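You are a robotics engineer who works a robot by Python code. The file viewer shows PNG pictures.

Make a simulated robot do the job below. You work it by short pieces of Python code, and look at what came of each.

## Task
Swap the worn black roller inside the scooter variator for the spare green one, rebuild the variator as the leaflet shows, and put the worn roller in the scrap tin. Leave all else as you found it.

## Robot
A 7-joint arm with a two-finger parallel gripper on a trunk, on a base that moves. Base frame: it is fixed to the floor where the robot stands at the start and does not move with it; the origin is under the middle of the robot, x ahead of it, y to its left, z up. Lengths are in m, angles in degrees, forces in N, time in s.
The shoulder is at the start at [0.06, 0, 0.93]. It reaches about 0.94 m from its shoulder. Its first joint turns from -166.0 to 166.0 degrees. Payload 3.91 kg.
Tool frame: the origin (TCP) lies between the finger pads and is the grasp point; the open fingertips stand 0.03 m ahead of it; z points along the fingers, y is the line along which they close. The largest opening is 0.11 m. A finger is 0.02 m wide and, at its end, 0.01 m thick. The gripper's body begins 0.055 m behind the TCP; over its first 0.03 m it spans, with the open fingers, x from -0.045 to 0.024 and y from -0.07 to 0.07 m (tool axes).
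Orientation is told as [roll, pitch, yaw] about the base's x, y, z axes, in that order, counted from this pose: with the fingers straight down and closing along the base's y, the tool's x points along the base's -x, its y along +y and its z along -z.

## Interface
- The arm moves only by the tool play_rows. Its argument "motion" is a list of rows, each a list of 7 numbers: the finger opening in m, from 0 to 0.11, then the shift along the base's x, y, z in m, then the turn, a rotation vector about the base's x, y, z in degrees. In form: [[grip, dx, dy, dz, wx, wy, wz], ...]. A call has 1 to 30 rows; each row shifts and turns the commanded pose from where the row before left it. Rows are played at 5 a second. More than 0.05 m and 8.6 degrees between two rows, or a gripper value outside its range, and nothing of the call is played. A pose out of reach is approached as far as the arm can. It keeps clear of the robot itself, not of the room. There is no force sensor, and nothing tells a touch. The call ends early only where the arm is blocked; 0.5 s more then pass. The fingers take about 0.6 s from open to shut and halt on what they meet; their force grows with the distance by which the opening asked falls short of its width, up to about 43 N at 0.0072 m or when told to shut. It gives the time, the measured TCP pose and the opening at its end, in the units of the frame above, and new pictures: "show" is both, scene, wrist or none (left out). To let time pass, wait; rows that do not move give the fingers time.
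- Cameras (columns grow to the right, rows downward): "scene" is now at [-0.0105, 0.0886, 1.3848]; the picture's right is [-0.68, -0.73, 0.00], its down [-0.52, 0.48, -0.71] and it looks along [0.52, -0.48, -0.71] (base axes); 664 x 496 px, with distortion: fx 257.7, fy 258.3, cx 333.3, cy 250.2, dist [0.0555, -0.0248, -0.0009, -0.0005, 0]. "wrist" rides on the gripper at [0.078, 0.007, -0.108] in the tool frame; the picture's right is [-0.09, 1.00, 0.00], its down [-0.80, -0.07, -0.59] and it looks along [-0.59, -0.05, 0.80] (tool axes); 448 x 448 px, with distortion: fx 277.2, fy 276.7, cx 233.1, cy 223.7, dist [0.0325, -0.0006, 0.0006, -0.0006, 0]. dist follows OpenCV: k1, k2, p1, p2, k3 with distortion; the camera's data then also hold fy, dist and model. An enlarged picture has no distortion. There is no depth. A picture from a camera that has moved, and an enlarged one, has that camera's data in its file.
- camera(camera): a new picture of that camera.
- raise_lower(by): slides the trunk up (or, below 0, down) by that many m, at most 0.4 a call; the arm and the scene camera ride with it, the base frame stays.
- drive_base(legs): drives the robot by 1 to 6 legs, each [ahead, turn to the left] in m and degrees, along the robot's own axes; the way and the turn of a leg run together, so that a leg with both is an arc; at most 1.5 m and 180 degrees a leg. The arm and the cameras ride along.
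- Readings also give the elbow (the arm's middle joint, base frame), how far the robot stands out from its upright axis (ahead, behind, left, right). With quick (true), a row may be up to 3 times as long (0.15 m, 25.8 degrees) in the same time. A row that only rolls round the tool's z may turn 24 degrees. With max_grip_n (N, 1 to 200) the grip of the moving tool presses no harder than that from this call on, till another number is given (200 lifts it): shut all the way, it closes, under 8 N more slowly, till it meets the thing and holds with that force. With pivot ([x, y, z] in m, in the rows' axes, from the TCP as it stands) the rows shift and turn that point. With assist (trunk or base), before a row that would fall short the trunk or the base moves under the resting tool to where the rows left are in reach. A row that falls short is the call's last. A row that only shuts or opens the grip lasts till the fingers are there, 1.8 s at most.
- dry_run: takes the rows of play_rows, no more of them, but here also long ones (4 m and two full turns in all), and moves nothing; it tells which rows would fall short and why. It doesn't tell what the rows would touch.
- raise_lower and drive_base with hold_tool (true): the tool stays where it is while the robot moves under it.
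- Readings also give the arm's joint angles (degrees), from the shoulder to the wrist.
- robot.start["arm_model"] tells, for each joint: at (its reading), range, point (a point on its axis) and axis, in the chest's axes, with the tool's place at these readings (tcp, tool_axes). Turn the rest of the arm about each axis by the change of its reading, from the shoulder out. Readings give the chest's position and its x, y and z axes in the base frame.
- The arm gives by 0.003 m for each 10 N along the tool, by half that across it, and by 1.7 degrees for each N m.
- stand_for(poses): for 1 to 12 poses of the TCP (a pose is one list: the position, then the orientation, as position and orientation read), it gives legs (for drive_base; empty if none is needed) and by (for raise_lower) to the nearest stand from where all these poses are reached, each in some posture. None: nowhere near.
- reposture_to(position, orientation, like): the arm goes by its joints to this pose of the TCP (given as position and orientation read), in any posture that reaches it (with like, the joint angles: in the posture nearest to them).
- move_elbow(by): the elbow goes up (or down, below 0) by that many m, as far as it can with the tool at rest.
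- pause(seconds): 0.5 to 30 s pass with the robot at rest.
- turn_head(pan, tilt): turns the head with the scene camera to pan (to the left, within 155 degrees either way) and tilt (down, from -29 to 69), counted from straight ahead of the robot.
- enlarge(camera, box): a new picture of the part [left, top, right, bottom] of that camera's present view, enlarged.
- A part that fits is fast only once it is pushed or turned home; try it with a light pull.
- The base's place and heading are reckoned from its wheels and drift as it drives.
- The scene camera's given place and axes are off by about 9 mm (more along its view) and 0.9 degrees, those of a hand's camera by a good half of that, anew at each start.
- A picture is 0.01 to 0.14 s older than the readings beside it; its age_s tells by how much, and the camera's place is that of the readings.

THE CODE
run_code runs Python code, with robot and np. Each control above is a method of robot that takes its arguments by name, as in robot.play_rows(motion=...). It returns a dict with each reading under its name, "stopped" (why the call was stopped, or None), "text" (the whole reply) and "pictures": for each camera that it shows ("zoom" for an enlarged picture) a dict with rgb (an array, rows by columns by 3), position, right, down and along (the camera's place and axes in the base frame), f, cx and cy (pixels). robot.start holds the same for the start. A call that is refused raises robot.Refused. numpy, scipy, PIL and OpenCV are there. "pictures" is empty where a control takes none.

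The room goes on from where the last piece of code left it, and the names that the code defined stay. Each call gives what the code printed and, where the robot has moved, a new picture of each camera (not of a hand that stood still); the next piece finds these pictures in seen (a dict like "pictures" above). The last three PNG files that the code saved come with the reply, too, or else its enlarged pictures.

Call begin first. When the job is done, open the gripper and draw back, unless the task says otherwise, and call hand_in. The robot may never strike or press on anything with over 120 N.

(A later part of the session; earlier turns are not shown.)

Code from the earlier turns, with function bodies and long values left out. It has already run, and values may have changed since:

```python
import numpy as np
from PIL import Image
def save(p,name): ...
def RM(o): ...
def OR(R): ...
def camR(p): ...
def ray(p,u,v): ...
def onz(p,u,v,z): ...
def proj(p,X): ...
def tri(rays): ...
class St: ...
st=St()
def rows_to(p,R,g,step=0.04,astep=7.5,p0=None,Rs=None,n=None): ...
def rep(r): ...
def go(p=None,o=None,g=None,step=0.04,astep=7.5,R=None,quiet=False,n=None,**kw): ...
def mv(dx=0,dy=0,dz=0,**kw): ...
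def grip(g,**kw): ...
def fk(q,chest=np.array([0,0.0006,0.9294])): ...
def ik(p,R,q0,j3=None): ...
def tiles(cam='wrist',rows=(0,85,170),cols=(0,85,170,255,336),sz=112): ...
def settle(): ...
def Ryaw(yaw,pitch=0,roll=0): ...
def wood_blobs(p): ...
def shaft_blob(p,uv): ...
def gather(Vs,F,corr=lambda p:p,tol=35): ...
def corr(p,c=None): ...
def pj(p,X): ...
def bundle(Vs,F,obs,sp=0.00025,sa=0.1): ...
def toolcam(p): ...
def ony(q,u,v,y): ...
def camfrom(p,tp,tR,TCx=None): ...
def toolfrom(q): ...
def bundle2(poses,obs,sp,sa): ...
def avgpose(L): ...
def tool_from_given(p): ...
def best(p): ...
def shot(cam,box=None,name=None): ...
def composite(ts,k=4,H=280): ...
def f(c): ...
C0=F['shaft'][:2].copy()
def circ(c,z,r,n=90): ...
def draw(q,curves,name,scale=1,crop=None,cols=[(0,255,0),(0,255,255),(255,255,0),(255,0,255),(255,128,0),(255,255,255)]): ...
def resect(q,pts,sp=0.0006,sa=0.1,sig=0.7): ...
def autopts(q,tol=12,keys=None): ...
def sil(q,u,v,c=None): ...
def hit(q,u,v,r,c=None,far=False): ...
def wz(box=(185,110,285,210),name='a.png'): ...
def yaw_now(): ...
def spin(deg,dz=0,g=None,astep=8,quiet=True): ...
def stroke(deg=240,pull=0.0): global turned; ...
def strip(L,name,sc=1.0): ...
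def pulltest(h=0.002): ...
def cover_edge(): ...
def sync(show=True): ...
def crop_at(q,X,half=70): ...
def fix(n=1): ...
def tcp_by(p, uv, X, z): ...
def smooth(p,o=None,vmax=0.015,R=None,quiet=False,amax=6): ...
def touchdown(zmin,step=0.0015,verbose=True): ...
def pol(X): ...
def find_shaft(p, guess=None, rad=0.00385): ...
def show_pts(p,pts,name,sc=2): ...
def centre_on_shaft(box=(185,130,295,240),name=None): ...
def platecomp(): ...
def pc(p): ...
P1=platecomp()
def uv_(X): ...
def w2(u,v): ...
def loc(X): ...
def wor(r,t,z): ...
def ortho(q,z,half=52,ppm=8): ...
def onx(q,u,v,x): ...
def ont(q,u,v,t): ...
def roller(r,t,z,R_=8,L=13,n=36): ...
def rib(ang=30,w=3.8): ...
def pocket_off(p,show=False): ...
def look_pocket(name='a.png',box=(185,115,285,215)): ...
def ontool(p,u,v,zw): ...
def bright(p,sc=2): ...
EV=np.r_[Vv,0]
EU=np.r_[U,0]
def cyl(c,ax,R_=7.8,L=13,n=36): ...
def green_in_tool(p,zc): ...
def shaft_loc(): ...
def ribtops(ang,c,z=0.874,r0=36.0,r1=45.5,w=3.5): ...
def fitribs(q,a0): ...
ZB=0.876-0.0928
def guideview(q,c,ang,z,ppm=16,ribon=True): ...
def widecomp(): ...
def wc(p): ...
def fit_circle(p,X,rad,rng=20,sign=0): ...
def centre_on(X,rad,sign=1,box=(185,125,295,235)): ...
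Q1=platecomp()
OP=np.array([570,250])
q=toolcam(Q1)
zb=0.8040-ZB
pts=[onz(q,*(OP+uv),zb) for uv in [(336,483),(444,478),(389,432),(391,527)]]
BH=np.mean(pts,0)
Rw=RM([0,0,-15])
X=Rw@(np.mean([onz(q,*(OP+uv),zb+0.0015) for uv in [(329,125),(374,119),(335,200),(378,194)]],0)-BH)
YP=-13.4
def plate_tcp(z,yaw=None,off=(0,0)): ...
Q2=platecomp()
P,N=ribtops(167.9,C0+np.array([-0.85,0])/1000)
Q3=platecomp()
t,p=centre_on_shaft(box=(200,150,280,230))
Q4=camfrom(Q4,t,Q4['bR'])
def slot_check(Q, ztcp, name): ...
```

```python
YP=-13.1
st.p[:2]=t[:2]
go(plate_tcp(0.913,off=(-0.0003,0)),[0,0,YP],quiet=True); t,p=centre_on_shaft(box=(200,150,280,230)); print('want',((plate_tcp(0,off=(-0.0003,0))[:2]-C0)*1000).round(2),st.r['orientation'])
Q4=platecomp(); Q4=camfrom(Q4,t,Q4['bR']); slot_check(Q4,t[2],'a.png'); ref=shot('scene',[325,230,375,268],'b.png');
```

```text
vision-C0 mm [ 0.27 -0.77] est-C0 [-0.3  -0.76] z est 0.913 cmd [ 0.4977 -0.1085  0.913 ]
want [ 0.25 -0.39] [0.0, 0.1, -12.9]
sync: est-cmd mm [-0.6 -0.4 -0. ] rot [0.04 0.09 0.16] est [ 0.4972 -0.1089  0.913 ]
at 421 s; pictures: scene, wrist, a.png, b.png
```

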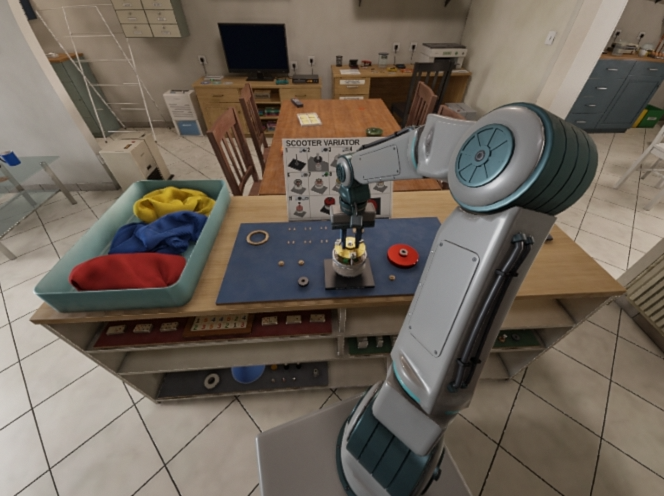

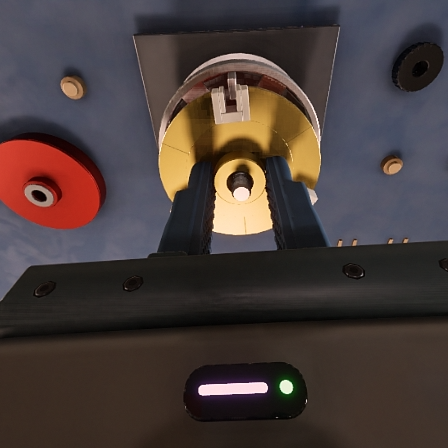

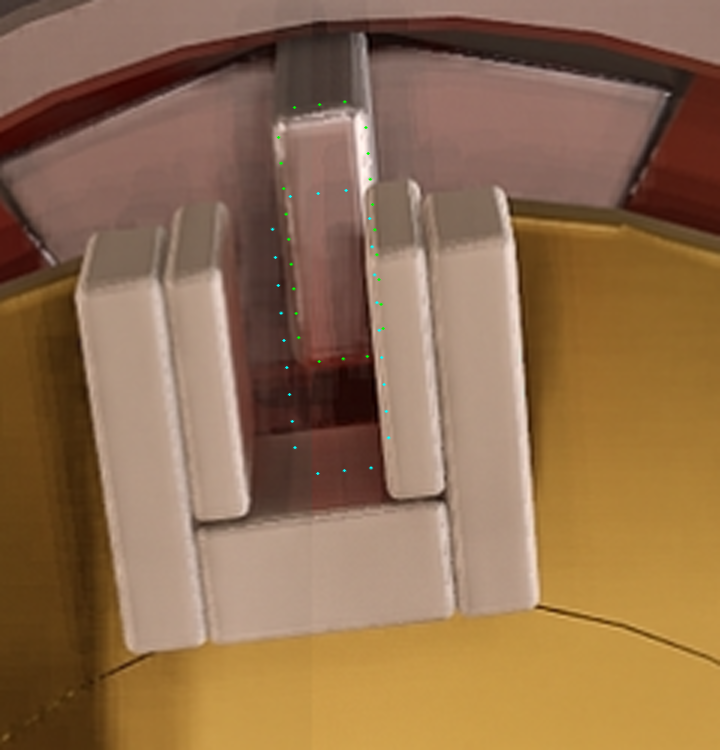

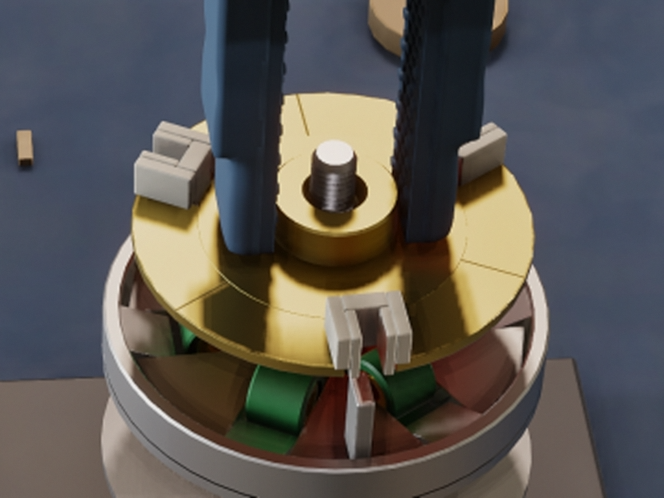

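```python
go(st.p+EV*0.00055+[0,0,-0.0008],quiet=True); t,p=centre_on_shaft(box=(200,150,280,230)); print(st.r['orientation'])
Q4=platecomp(); Q4=camfrom(Q4,t,Q4['bR']); slot_check(Q4,t[2],'a.png'); ref=shot('scene',[325,230,375,268],'b.png');
```

```text
vision-C0 mm [0.72 0.13] est-C0 [0.5  0.02] z est 0.9128 cmd [ 0.4979 -0.108   0.9122]
[-0.1, 0.1, -12.9]
sync: est-cmd mm [ 0.1 -0.1  0.6] rot [-0.02  0.08  0.15] est [ 0.498  -0.1081  0.9128]
at 423 s; pictures: scene, wrist, a.png, b.png
```

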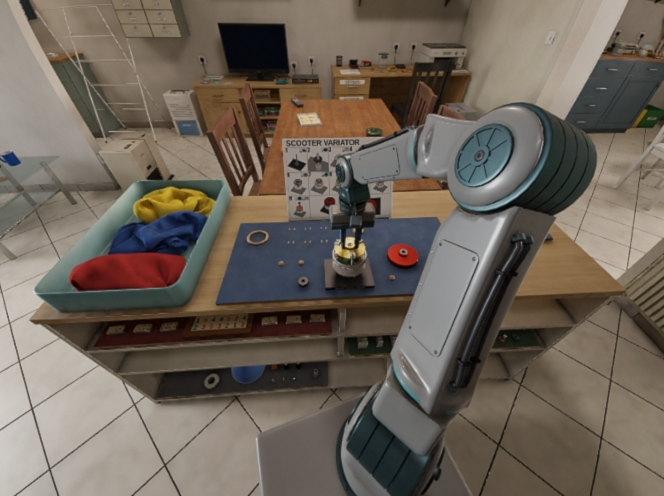

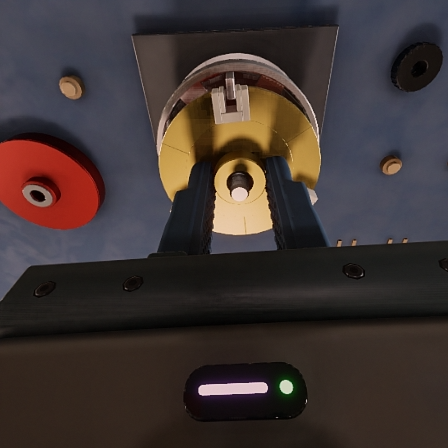

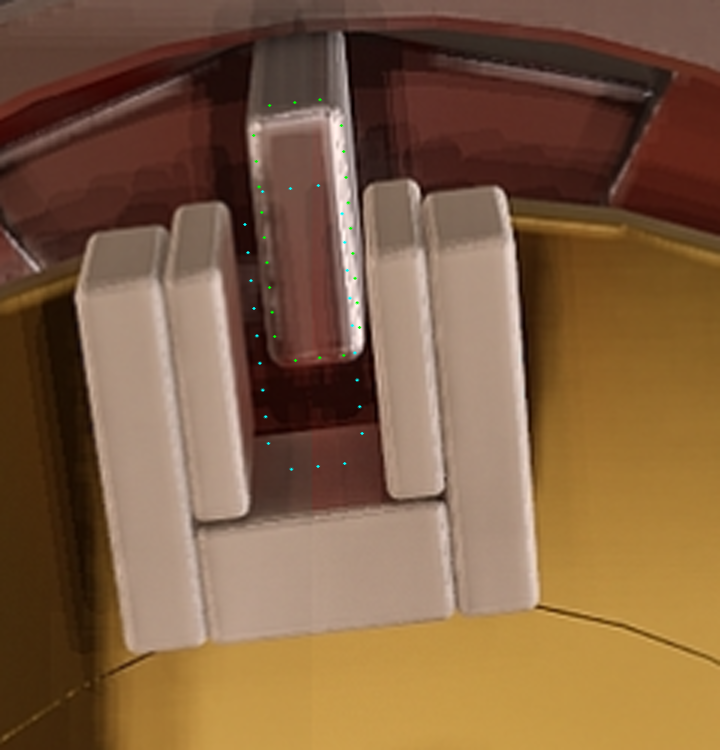

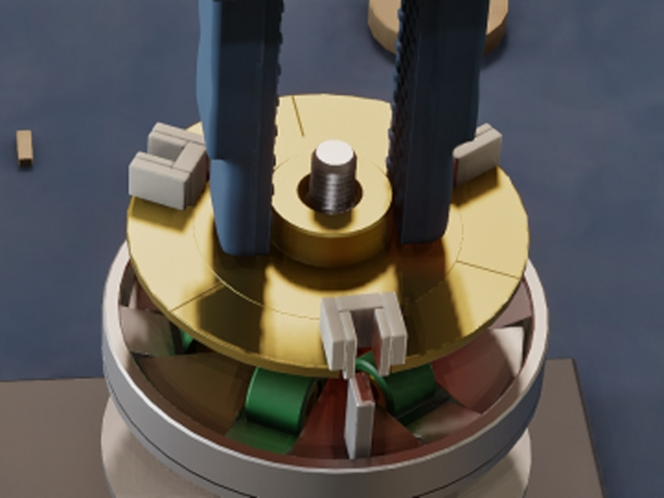

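```python
go(st.p+[-0.00025,-0.0002,-0.0035],step=0.0007,quiet=True); t,p=centre_on_shaft(box=(200,150,280,230))
Q5=platecomp(); strip([pc(Q4),pc(Q5)],'a.png'); now=shot('scene',[325,230,375,268]); strip([ref,now],'b.png',1.4)
```

```text
vision-C0 mm [ 0.26 -0.2 ] est-C0 [-0.14  0.29] z est 0.9084 cmd [ 0.4976 -0.1082  0.9087]
sync: est-cmd mm [-0.3  0.3 -0.3] rot [-0.08  0.11  0.22] est [ 0.4973 -0.1079  0.9084]
at 425 s; pictures: scene, wrist, a.png, b.png
```

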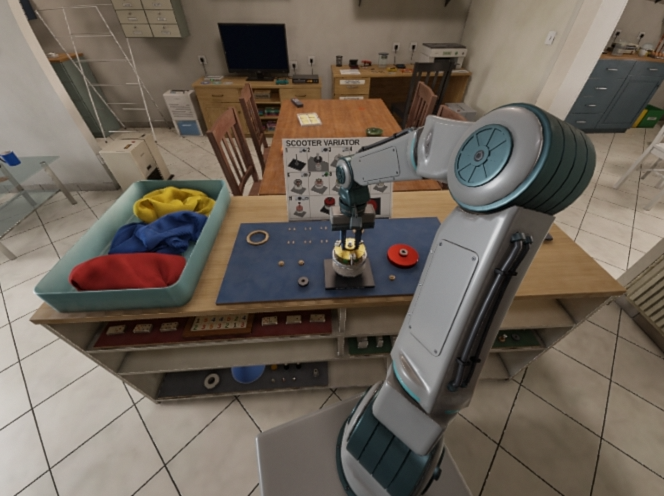

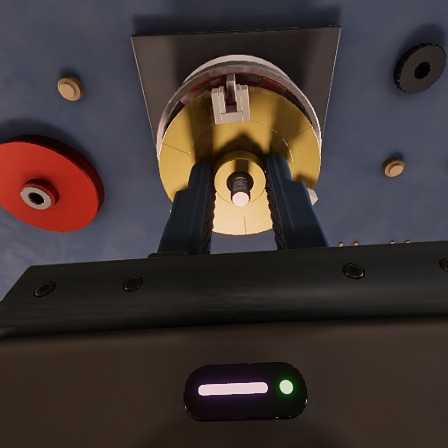

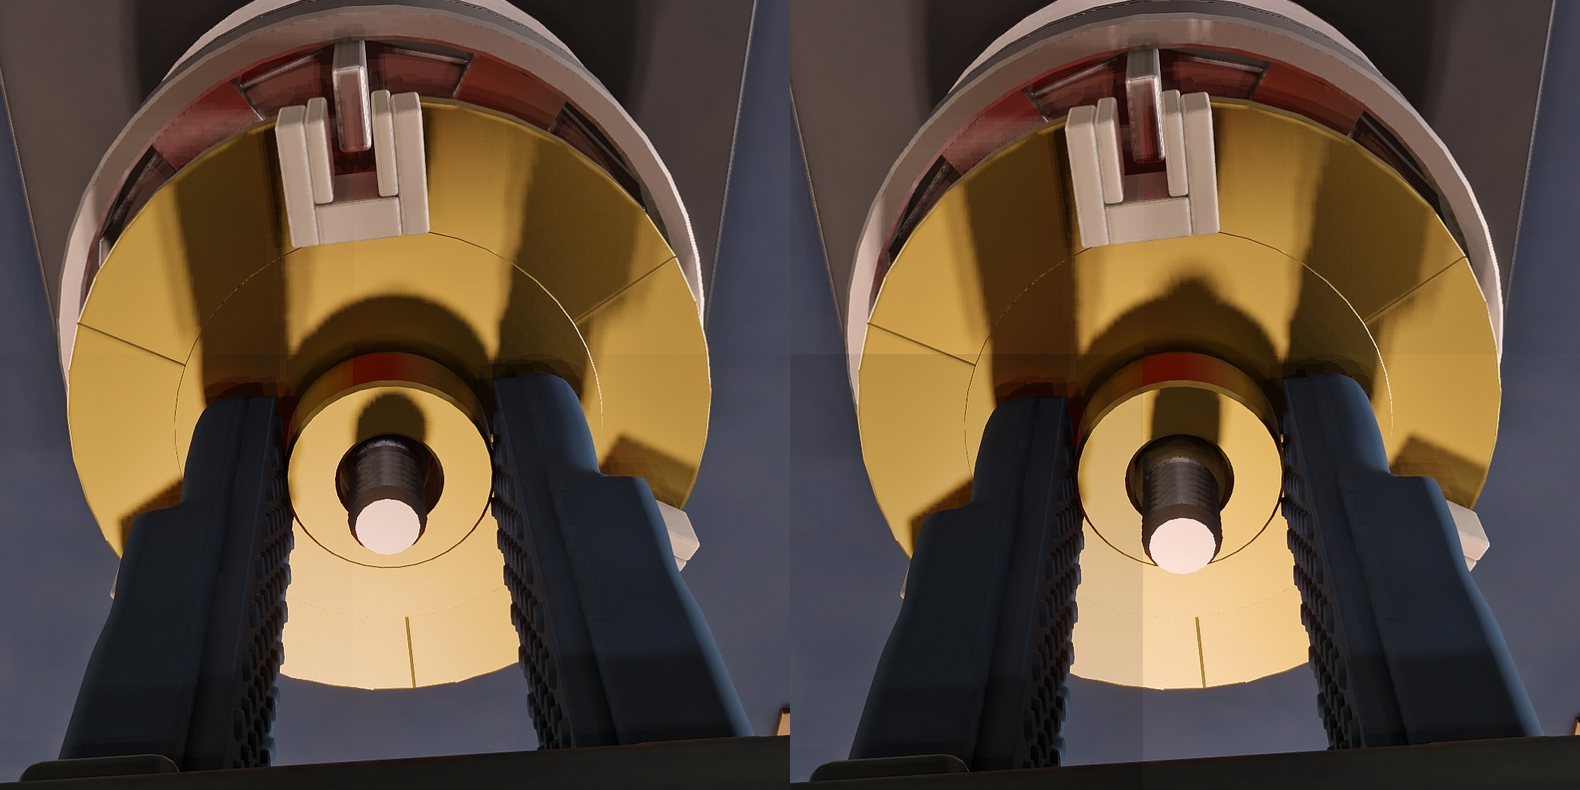

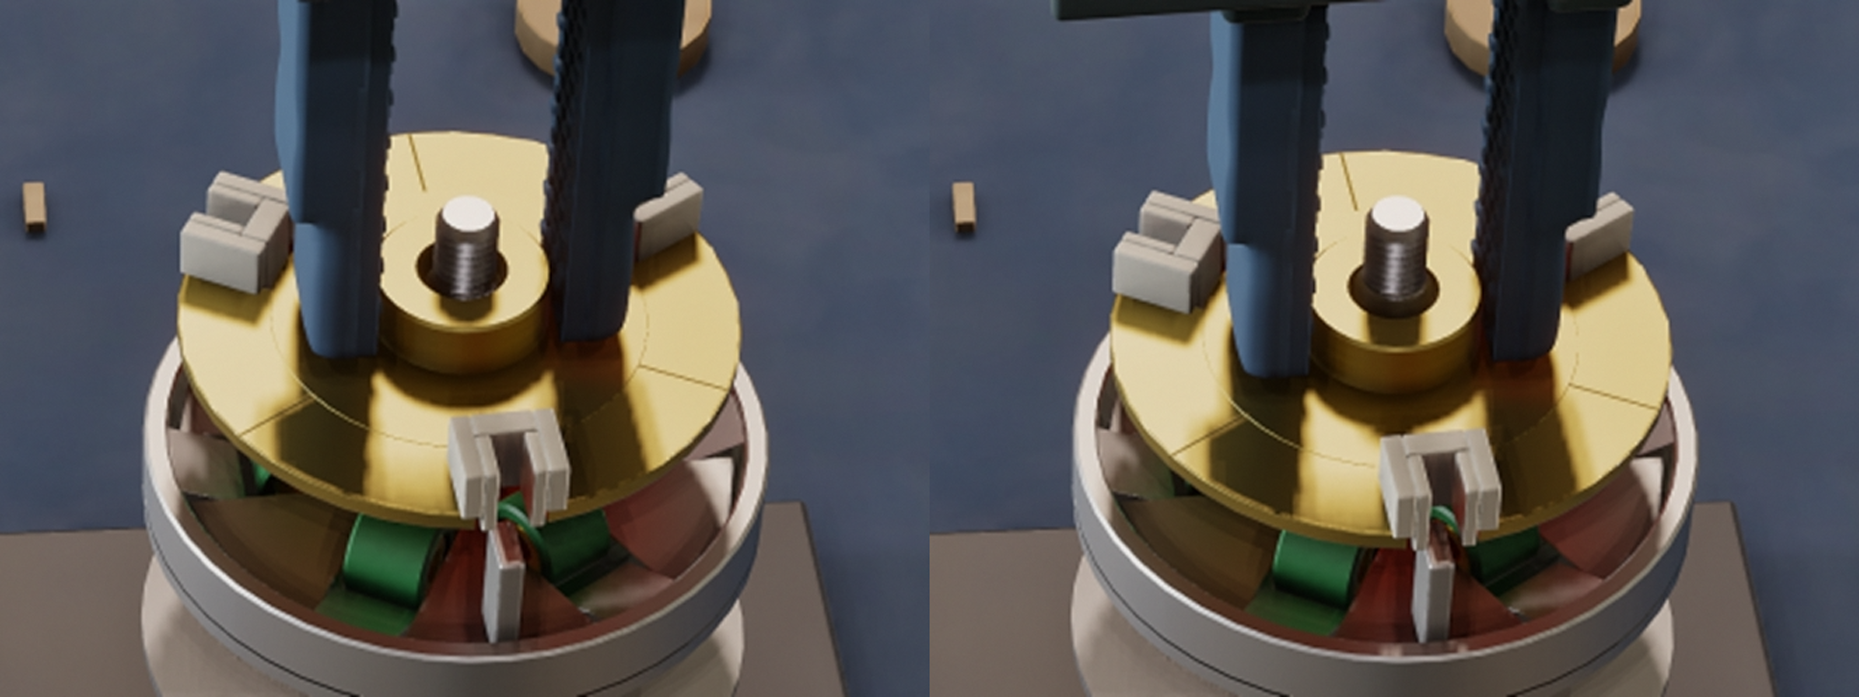

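```python
ref=now
go(st.p+[0,0,-0.0035],step=0.0007,quiet=True); t,p=centre_on_shaft(box=(200,155,280,235))
Q6=platecomp(); strip([pc(Q5),pc(Q6)],'a.png'); now=shot('scene',[325,230,375,268]); strip([ref,now],'b.png',1.4)
```

```text
vision-C0 mm [-0.1  -0.36] est-C0 [-0.8 -0.2] z est 0.9045 cmd [ 0.4976 -0.1082  0.9052]
sync: est-cmd mm [-1.  -0.1 -0.7] rot [-0.06 -0.11  0.16] est [ 0.4966 -0.1083  0.9045]
at 428 s; pictures: scene, wrist, a.png, b.png
```

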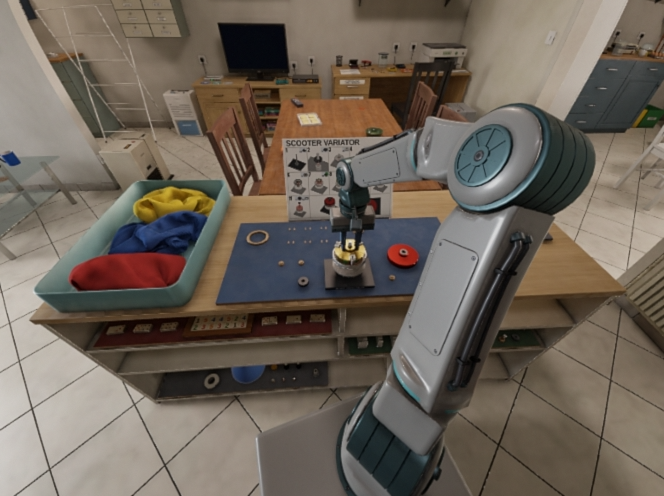

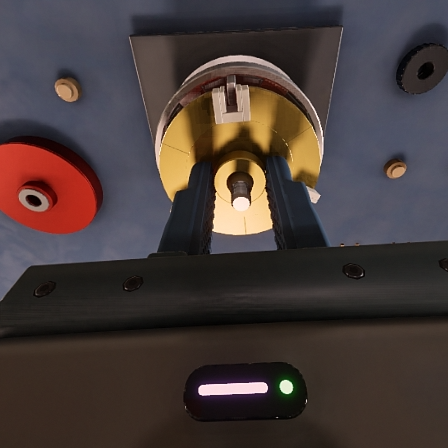

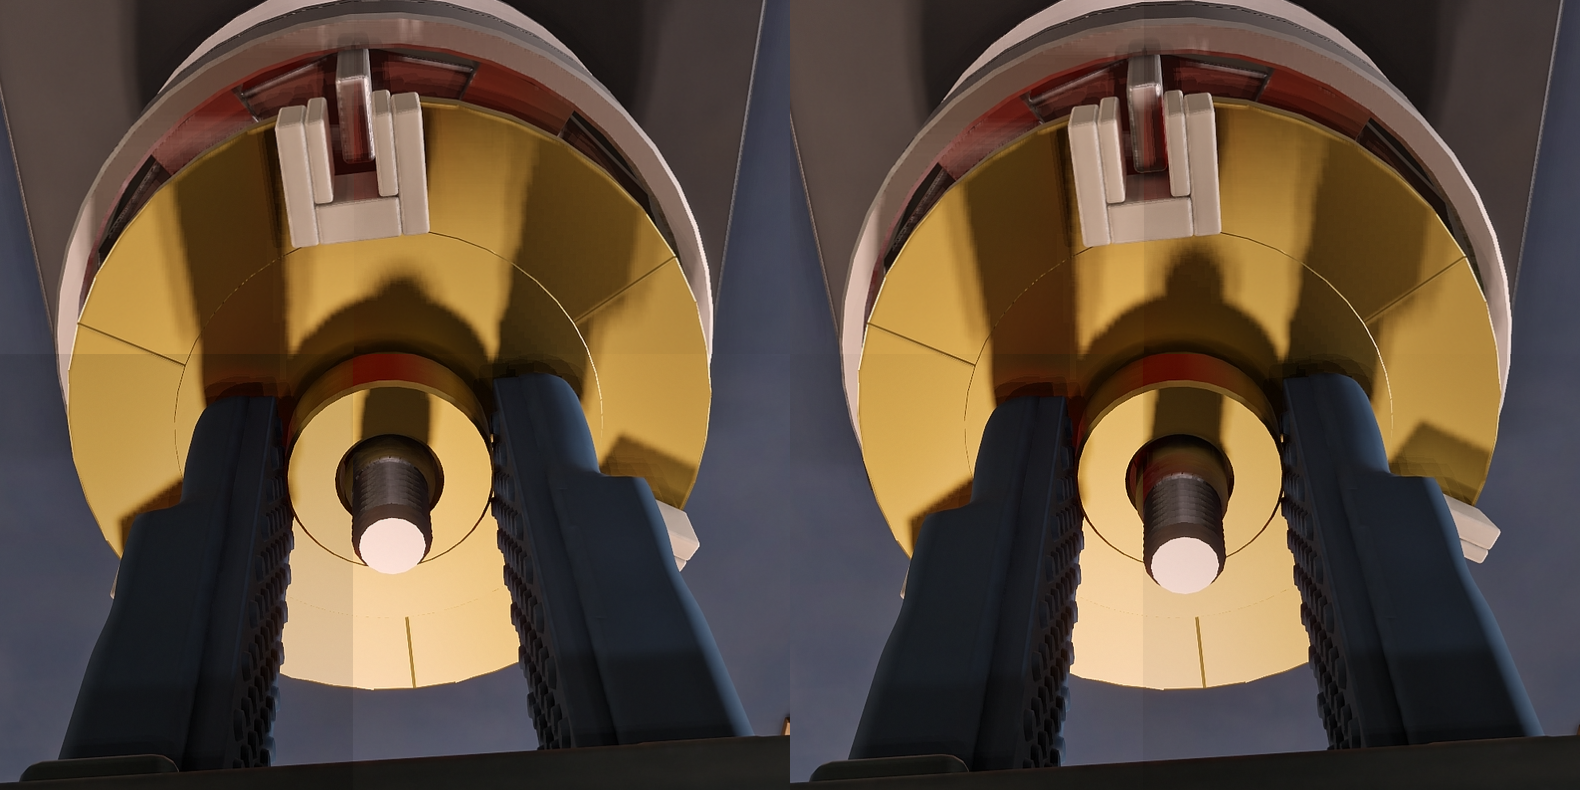

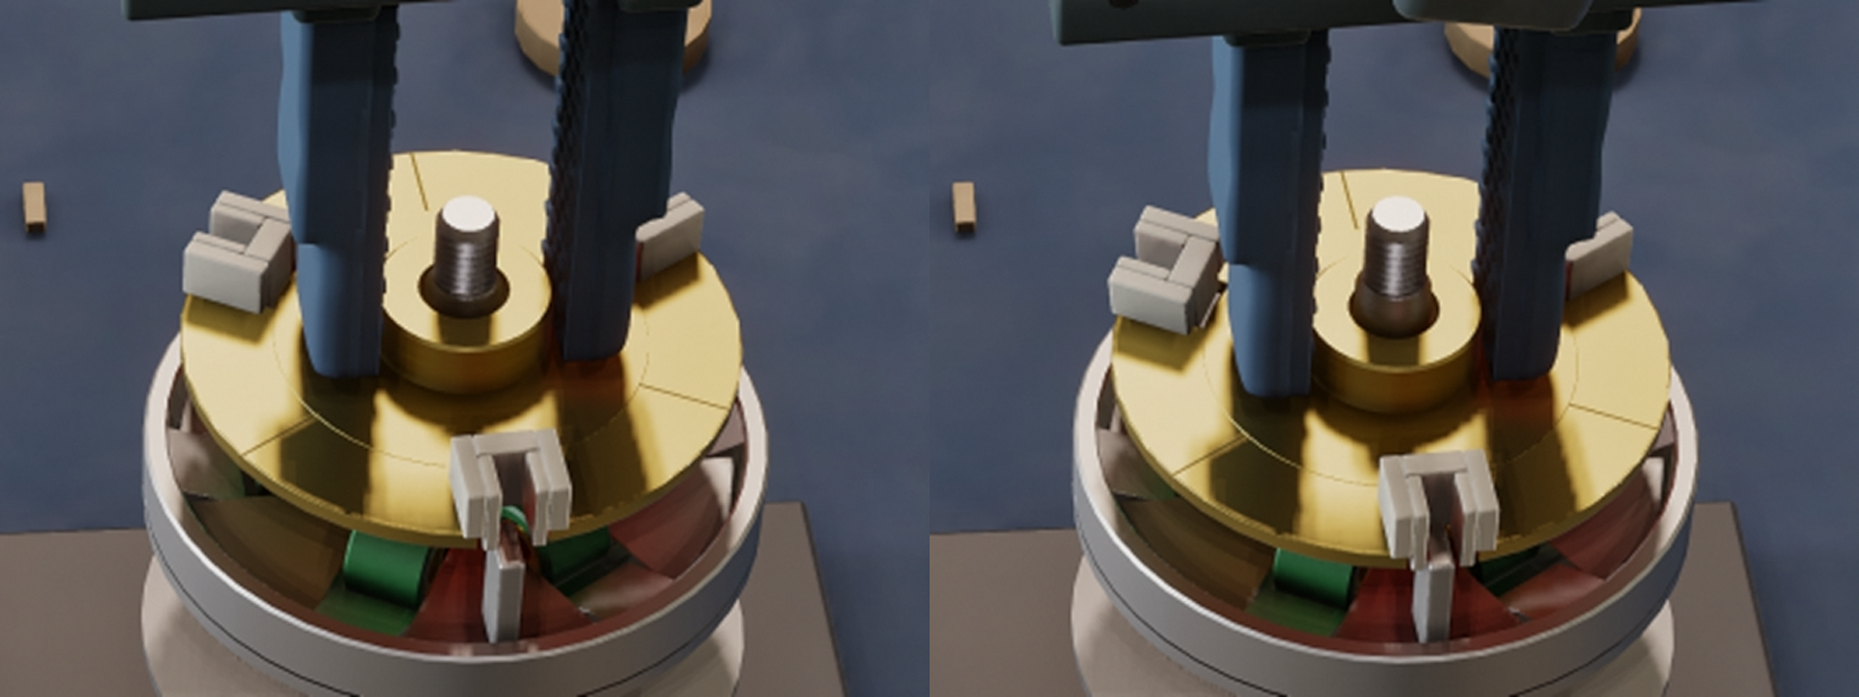

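```python
ref=now
YP=-14.3
go(st.p+[0.0004,0,0.0],[0,0,YP],n=3); t,p=centre_on_shaft(box=(200,155,280,235))
Q7=platecomp(); strip([pc(Q6),pc(Q7)],'a.png'); now=shot('scene',[325,230,375,268]); strip([ref,now],'b.png',1.4)
```

```text
t 428.7 pos [0.4967, -0.1084, 0.9055] ori [0.1, -0.2, -14.2] open 0.0273 err(mm) [-1.3 -0.2  0.3] stopped None J [58.7, 25.2, 56.2, 109.4, -24.6, 58.2, 22.5]
vision-C0 mm [-0.13 -0.47] est-C0 [-1.12 -0.28] z est 0.9057 cmd [ 0.498  -0.1082  0.9052]
sync: est-cmd mm [-1.7 -0.2  0.5] rot [ 0.04 -0.24  0.02] est [ 0.4964 -0.1084  0.9057]
at 430 s; pictures: scene, wrist, a.png, b.png
```

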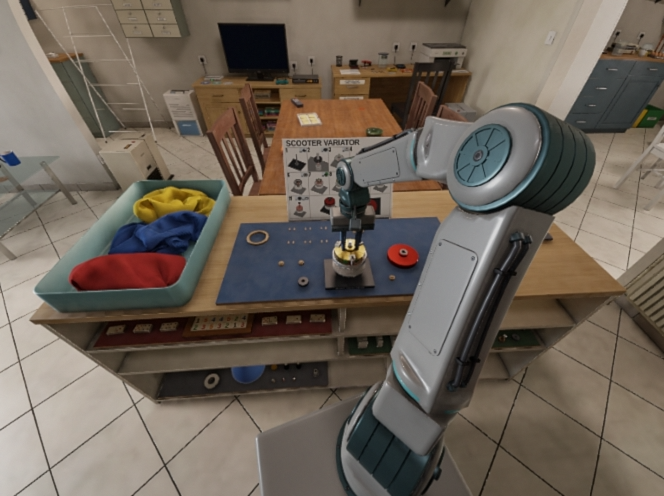

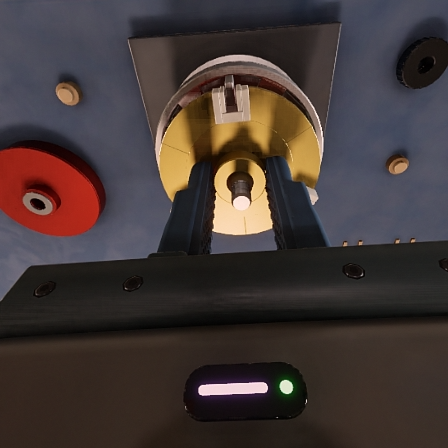

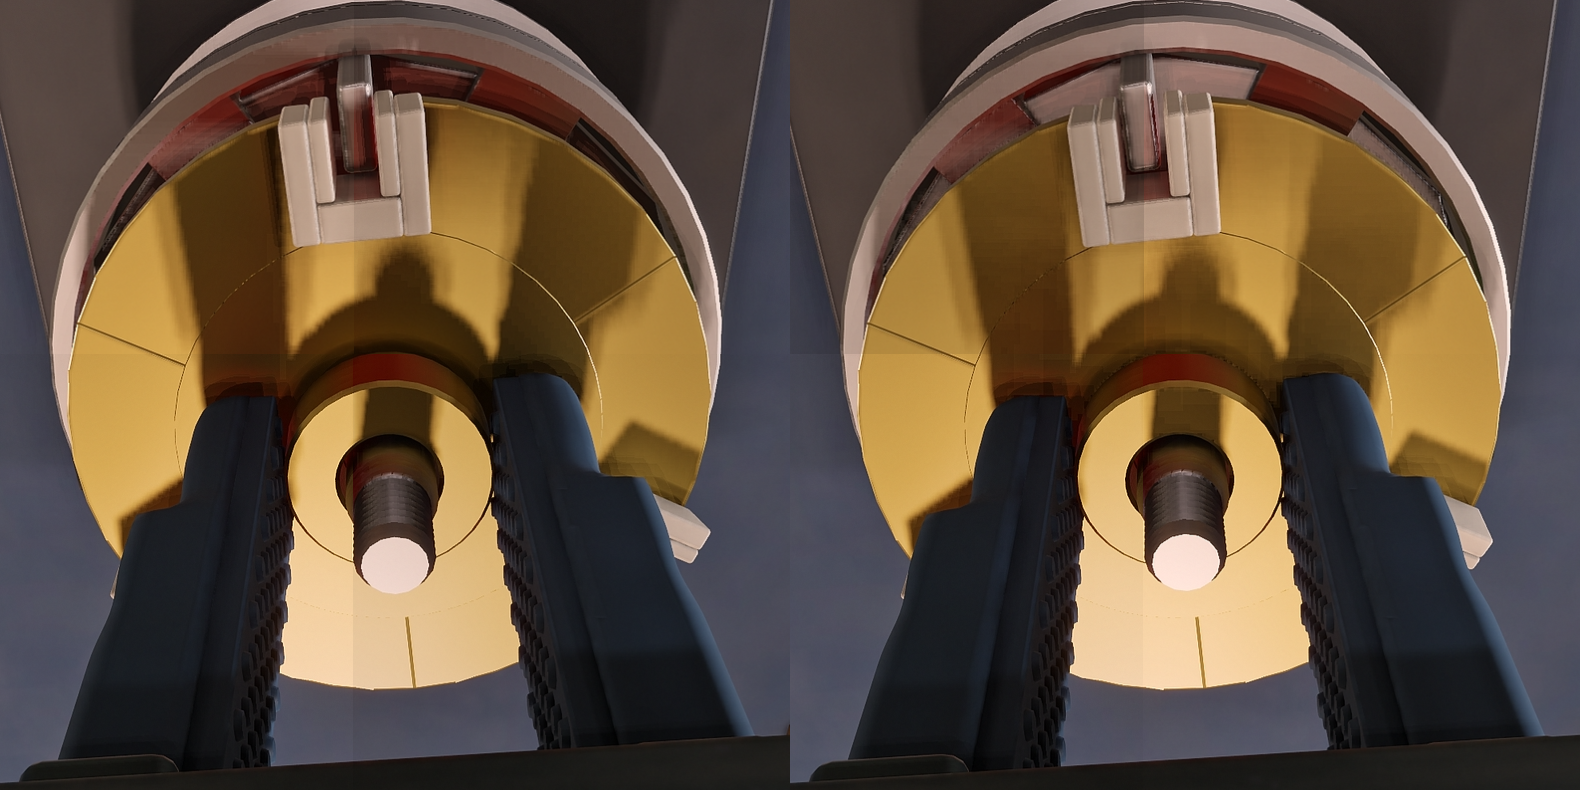

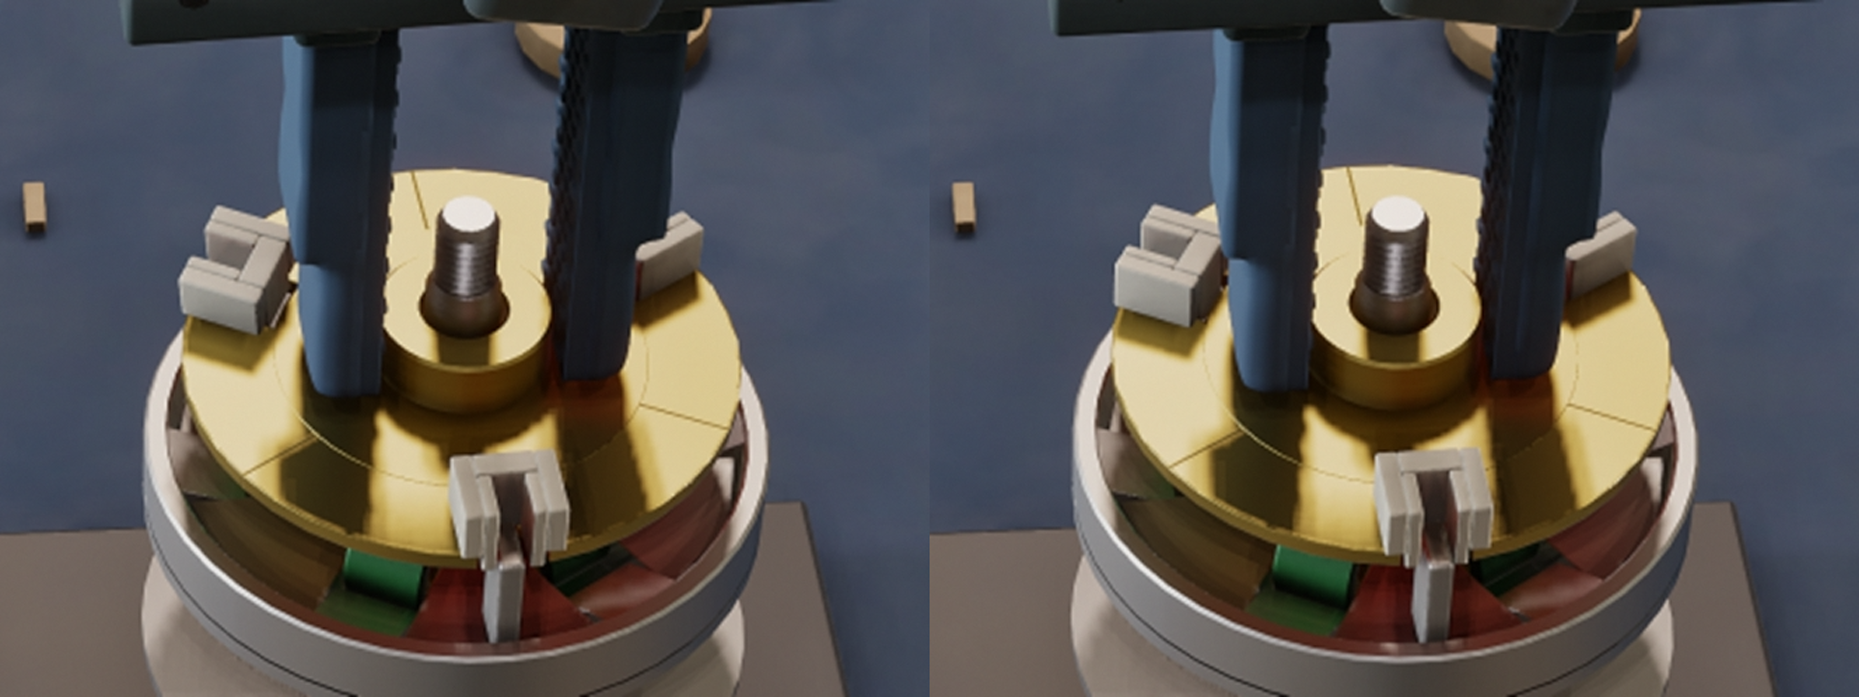

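```python
ref=now
go(st.p+[0.0003,0,-0.002],step=0.0007); t,p=centre_on_shaft(box=(200,158,280,238))
Q8=platecomp(); strip([pc(Q7),pc(Q8)],'a.png'); now=shot('scene',[325,230,375,268]); strip([ref,now],'b.png',1.4)
```

```text
t 430.8 pos [0.4967, -0.1092, 0.9023] ori [0.1, -0.3, -14.2] open 0.0273 err(mm) [-1.6 -1.  -0.9] stopped None J [58.5, 25.4, 56.0, 109.5, -24.8, 57.9, 22.7]
vision-C0 mm [ 0.51 -0.6 ] est-C0 [-0.46 -1.05] z est 0.902 cmd [ 0.4983 -0.1082  0.9032]
sync: est-cmd mm [-1.3 -1.  -1.1] rot [ 0.06 -0.27  0.04] est [ 0.497  -0.1092  0.9021]
at 432 s; pictures: scene, wrist, a.png, b.png
```

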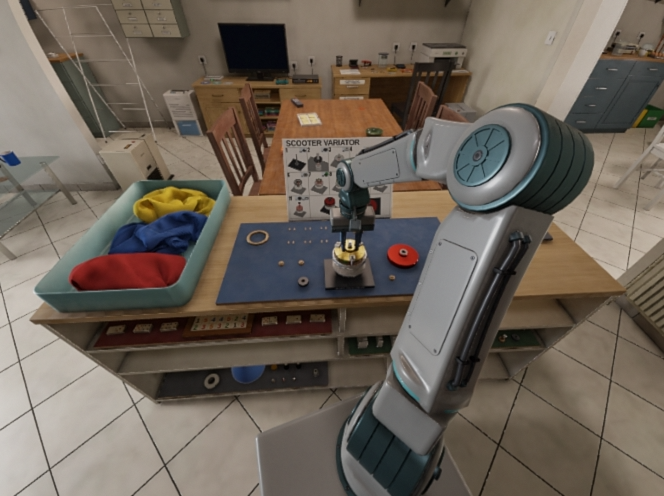

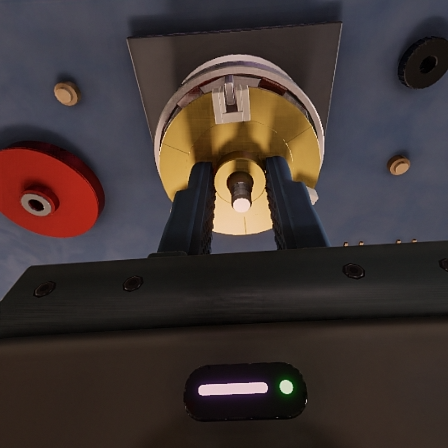

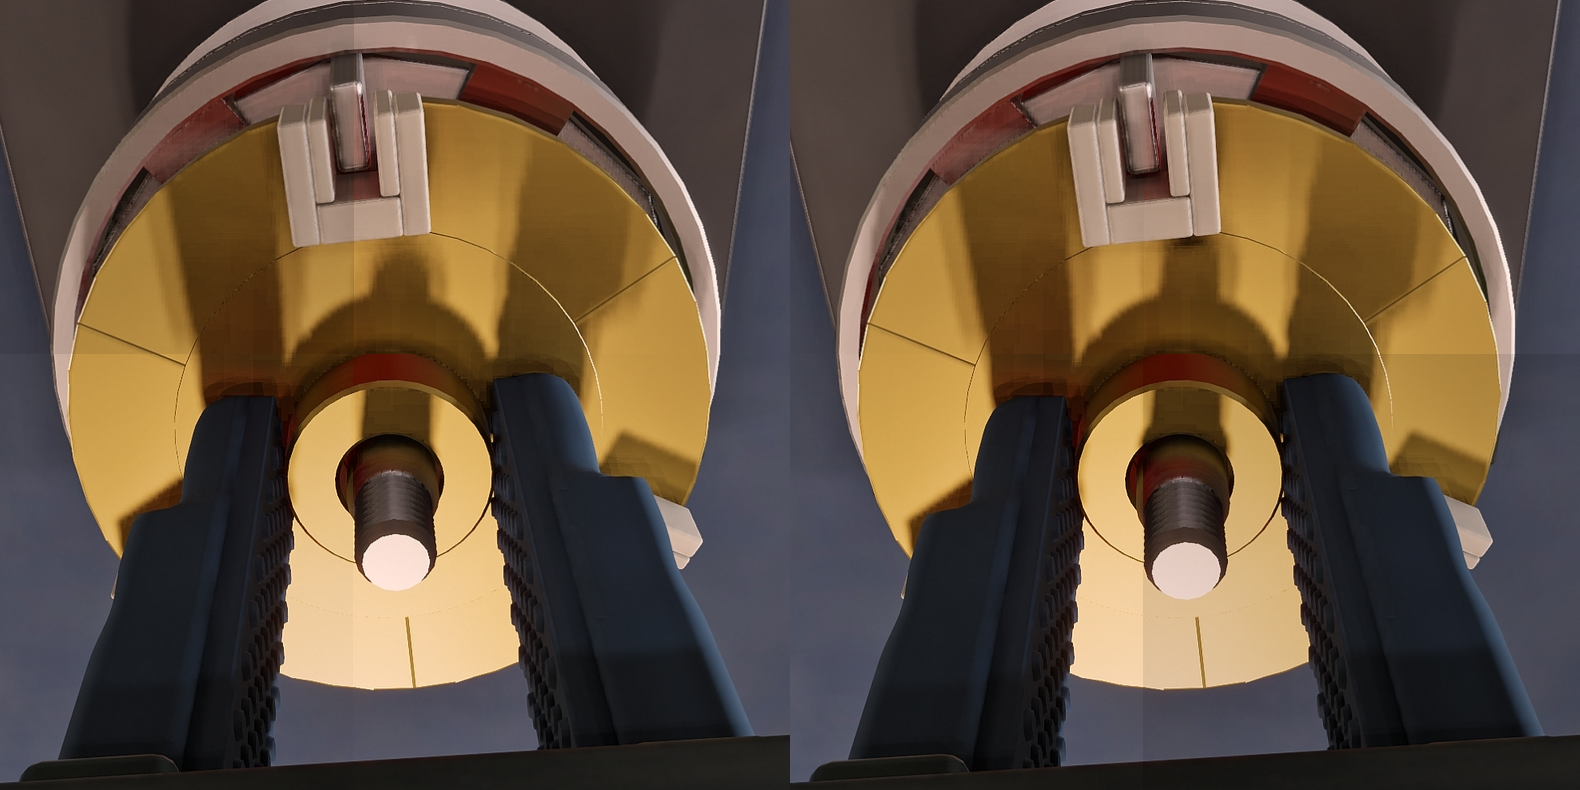

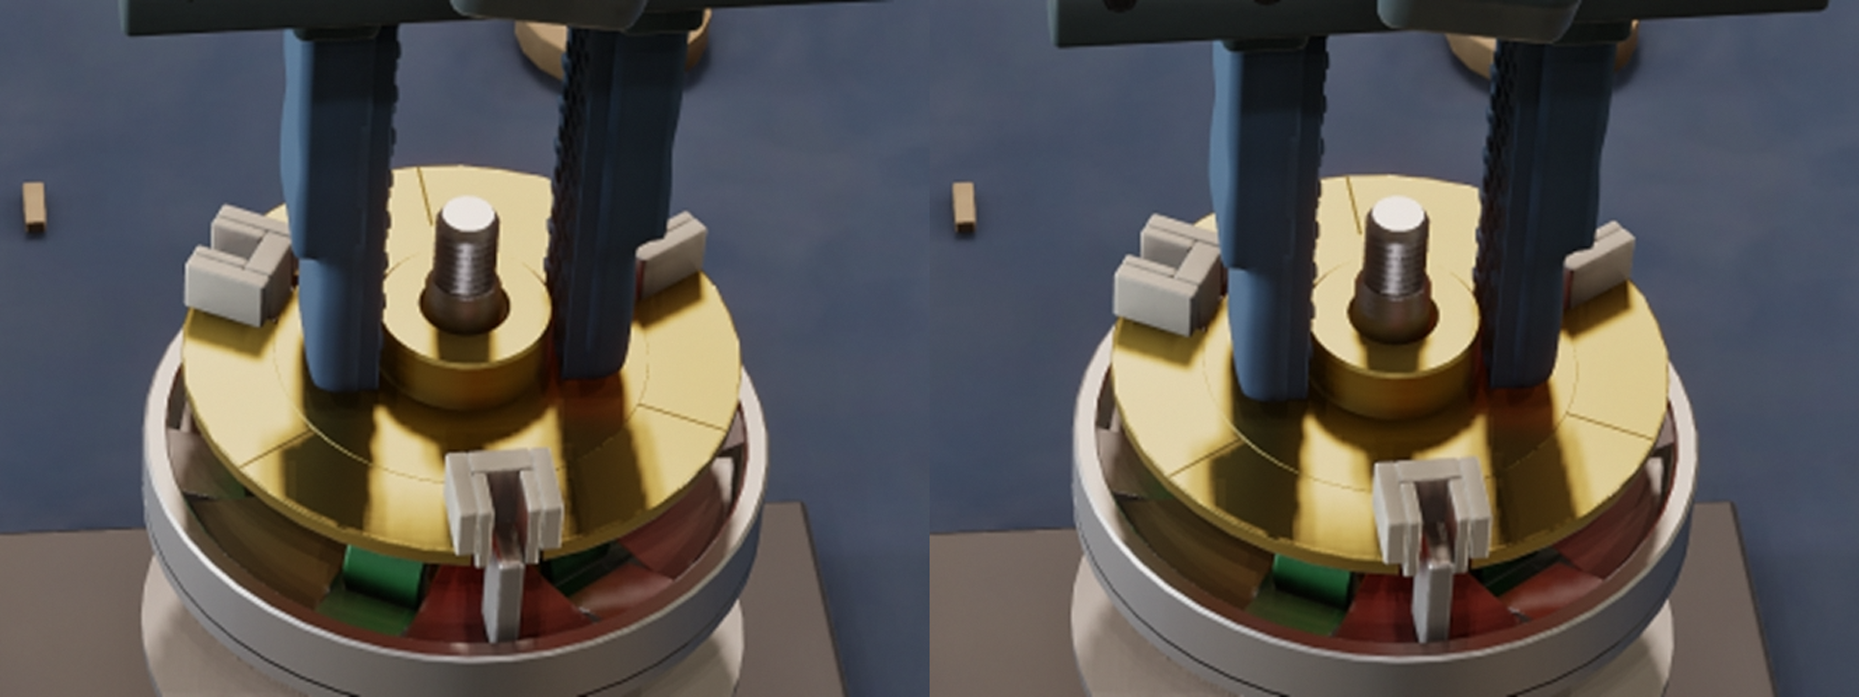

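```python
go(st.p+[0,0.0002,-0.003],step=0.0007)
tp=touchdown(0.893,step=0.0012); print(tp)
Q9=platecomp(); strip([pc(P1),pc(Q9)],'a.png'); now=shot('scene',[323,228,377,272],'b.png')
```

```text
t 432.8 pos [0.498, -0.1081, 0.9015] ori [0.1, -0.3, -14.2] open 0.0273 err(mm) [-0.3 -0.1  1.3] stopped None J [58.4, 25.5, 55.8, 109.7, -25.0, 57.5, 22.8]
cmd 0.8990 est 0.8990 d [ 1.38 -0.13 -1.58] open 0.0273
cmd 0.8978 est 0.8973 d [ 0.27  0.89 -1.6 ] open 0.0273
cmd 0.8966 est 0.8966 d [-0.47 -0.26 -0.71] open 0.0273
cmd 0.8954 est 0.8971 d [-0.28  0.61  0.48] open 0.0273
cmd 0.8942 est 0.8971 d [-0.01  0.04 -0.  ] open 0.0273
[ 0.497  -0.1073  0.8971]
sync: est-cmd mm [-1.3  0.7  2.9] rot [-0.06 -0.39  0.01] est [ 0.497  -0.1073  0.8971]
at 439 s; pictures: scene, wrist, a.png, b.png
```

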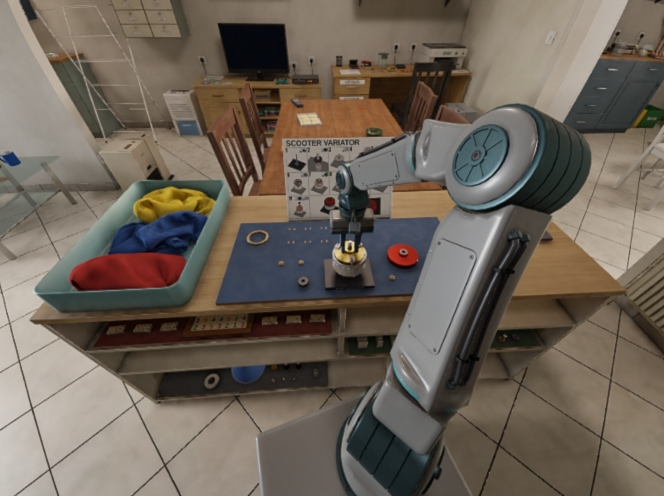

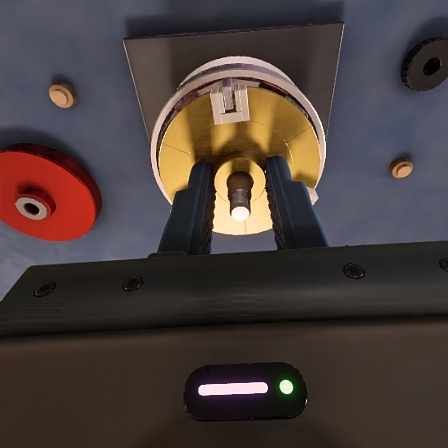

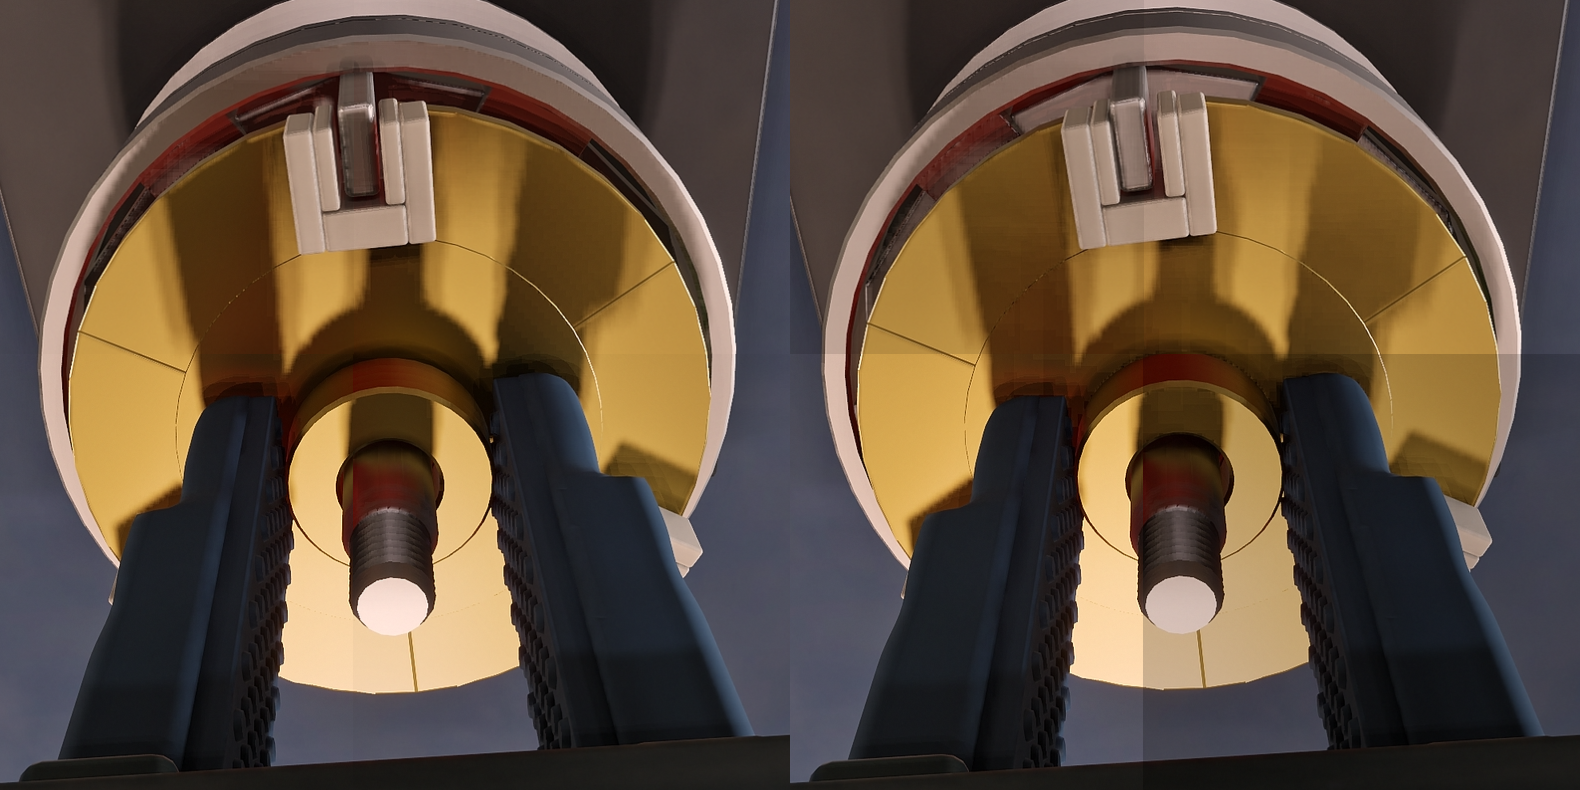

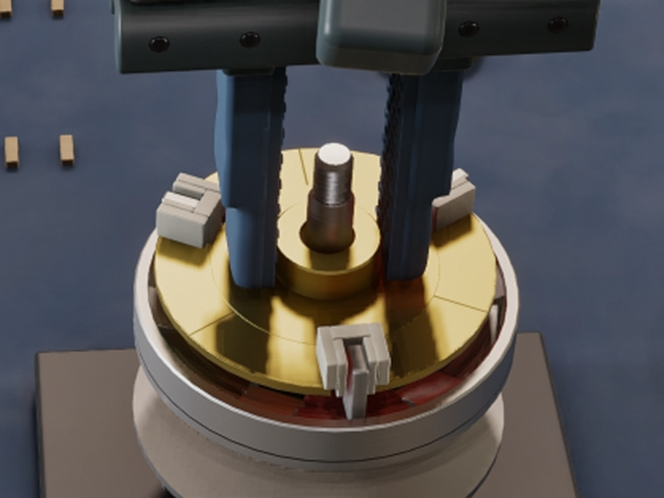

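```python
mv(dz=0.002,step=0.001,quiet=True); grip(0.0315); sync()
mv(dz=0.015,step=0.002,quiet=True); mv(dz=0.035,step=0.008,quiet=True); st.p=sync()[0]
go([C0[0]-0.005,C0[1]+0.002,0.95],[0,0,-16],g=0.11); sync()
A4=best(composite(tiles(rows=(0,85,170),cols=(85,170,255)))); Image.fromarray(A4['rgb'][0:900,400:1450]).save('a.png')
go([0.478,-0.102,0.93],[0,-35,-16],step=0.01); sync()
A5=best(composite(tiles(rows=(0,85,170),cols=(85,170,255)))); Image.fromarray(A5['rgb'][0:900,400:1450]).save('b.png')
go([C0[0]-0.005,C0[1]+0.002,0.97],[0,0,-16],step=0.01); shot('scene',[323,232,377,272],'c.png');
```

```text
t 439.8 pos [0.4971, -0.1078, 0.897] ori [0.0, -0.3, -14.3] open 0.0313 err(mm) [-1.2  0.2  0.8] stopped None J [57.9, 25.8, 55.3, 110.0, -25.3, 57.0, 23.2]
sync: est-cmd mm [-1.3  0.4  0.6] rot [ 0.05 -0.34  0.  ] est [ 0.4971 -0.1076  0.8968]
sync: est-cmd mm [-0.1  2.   0.2] rot [ 0.01 -0.24  0.02] est [ 0.4982 -0.106   0.9464]
t 444.9 pos [0.4918, -0.1082, 0.9505] ori [0.1, -0.2, -16.0] open 0.1095 err(mm) [-0.7 -2.   0.5] stopped None J [62.0, 21.1, 59.2, 106.5, -20.1, 63.5, 20.5]
sync: est-cmd mm [-0.6 -1.7  0.5] rot [ 0.05 -0.24  0.06] est [ 0.4919 -0.1079  0.9505]
t 446.9 pos [0.4765, -0.1033, 0.9298] ori [0.0, -35.0, -15.9] open 0.1095 err(mm) [-1.5 -1.3 -0.2] stopped None J [78.5, -2.1, 64.2, 134.3, 3.2, 11.7, -0.7]
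sync: est-cmd mm [-0.8 -1.9  0. ] rot [0.06 0.04 0.1 ] est [ 0.4772 -0.1039  0.93  ]
t 448.8 pos [0.4905, -0.1095, 0.9693] ori [0.1, 0.1, -16.0] open 0.1095 err(mm) [-2.  -3.3 -0.7] stopped None J [65.2, 21.2, 63.4, 104.3, -20.4, 67.3, 20.8]
at 449 s; pictures: scene, wrist, a.png, b.png, c.png
```

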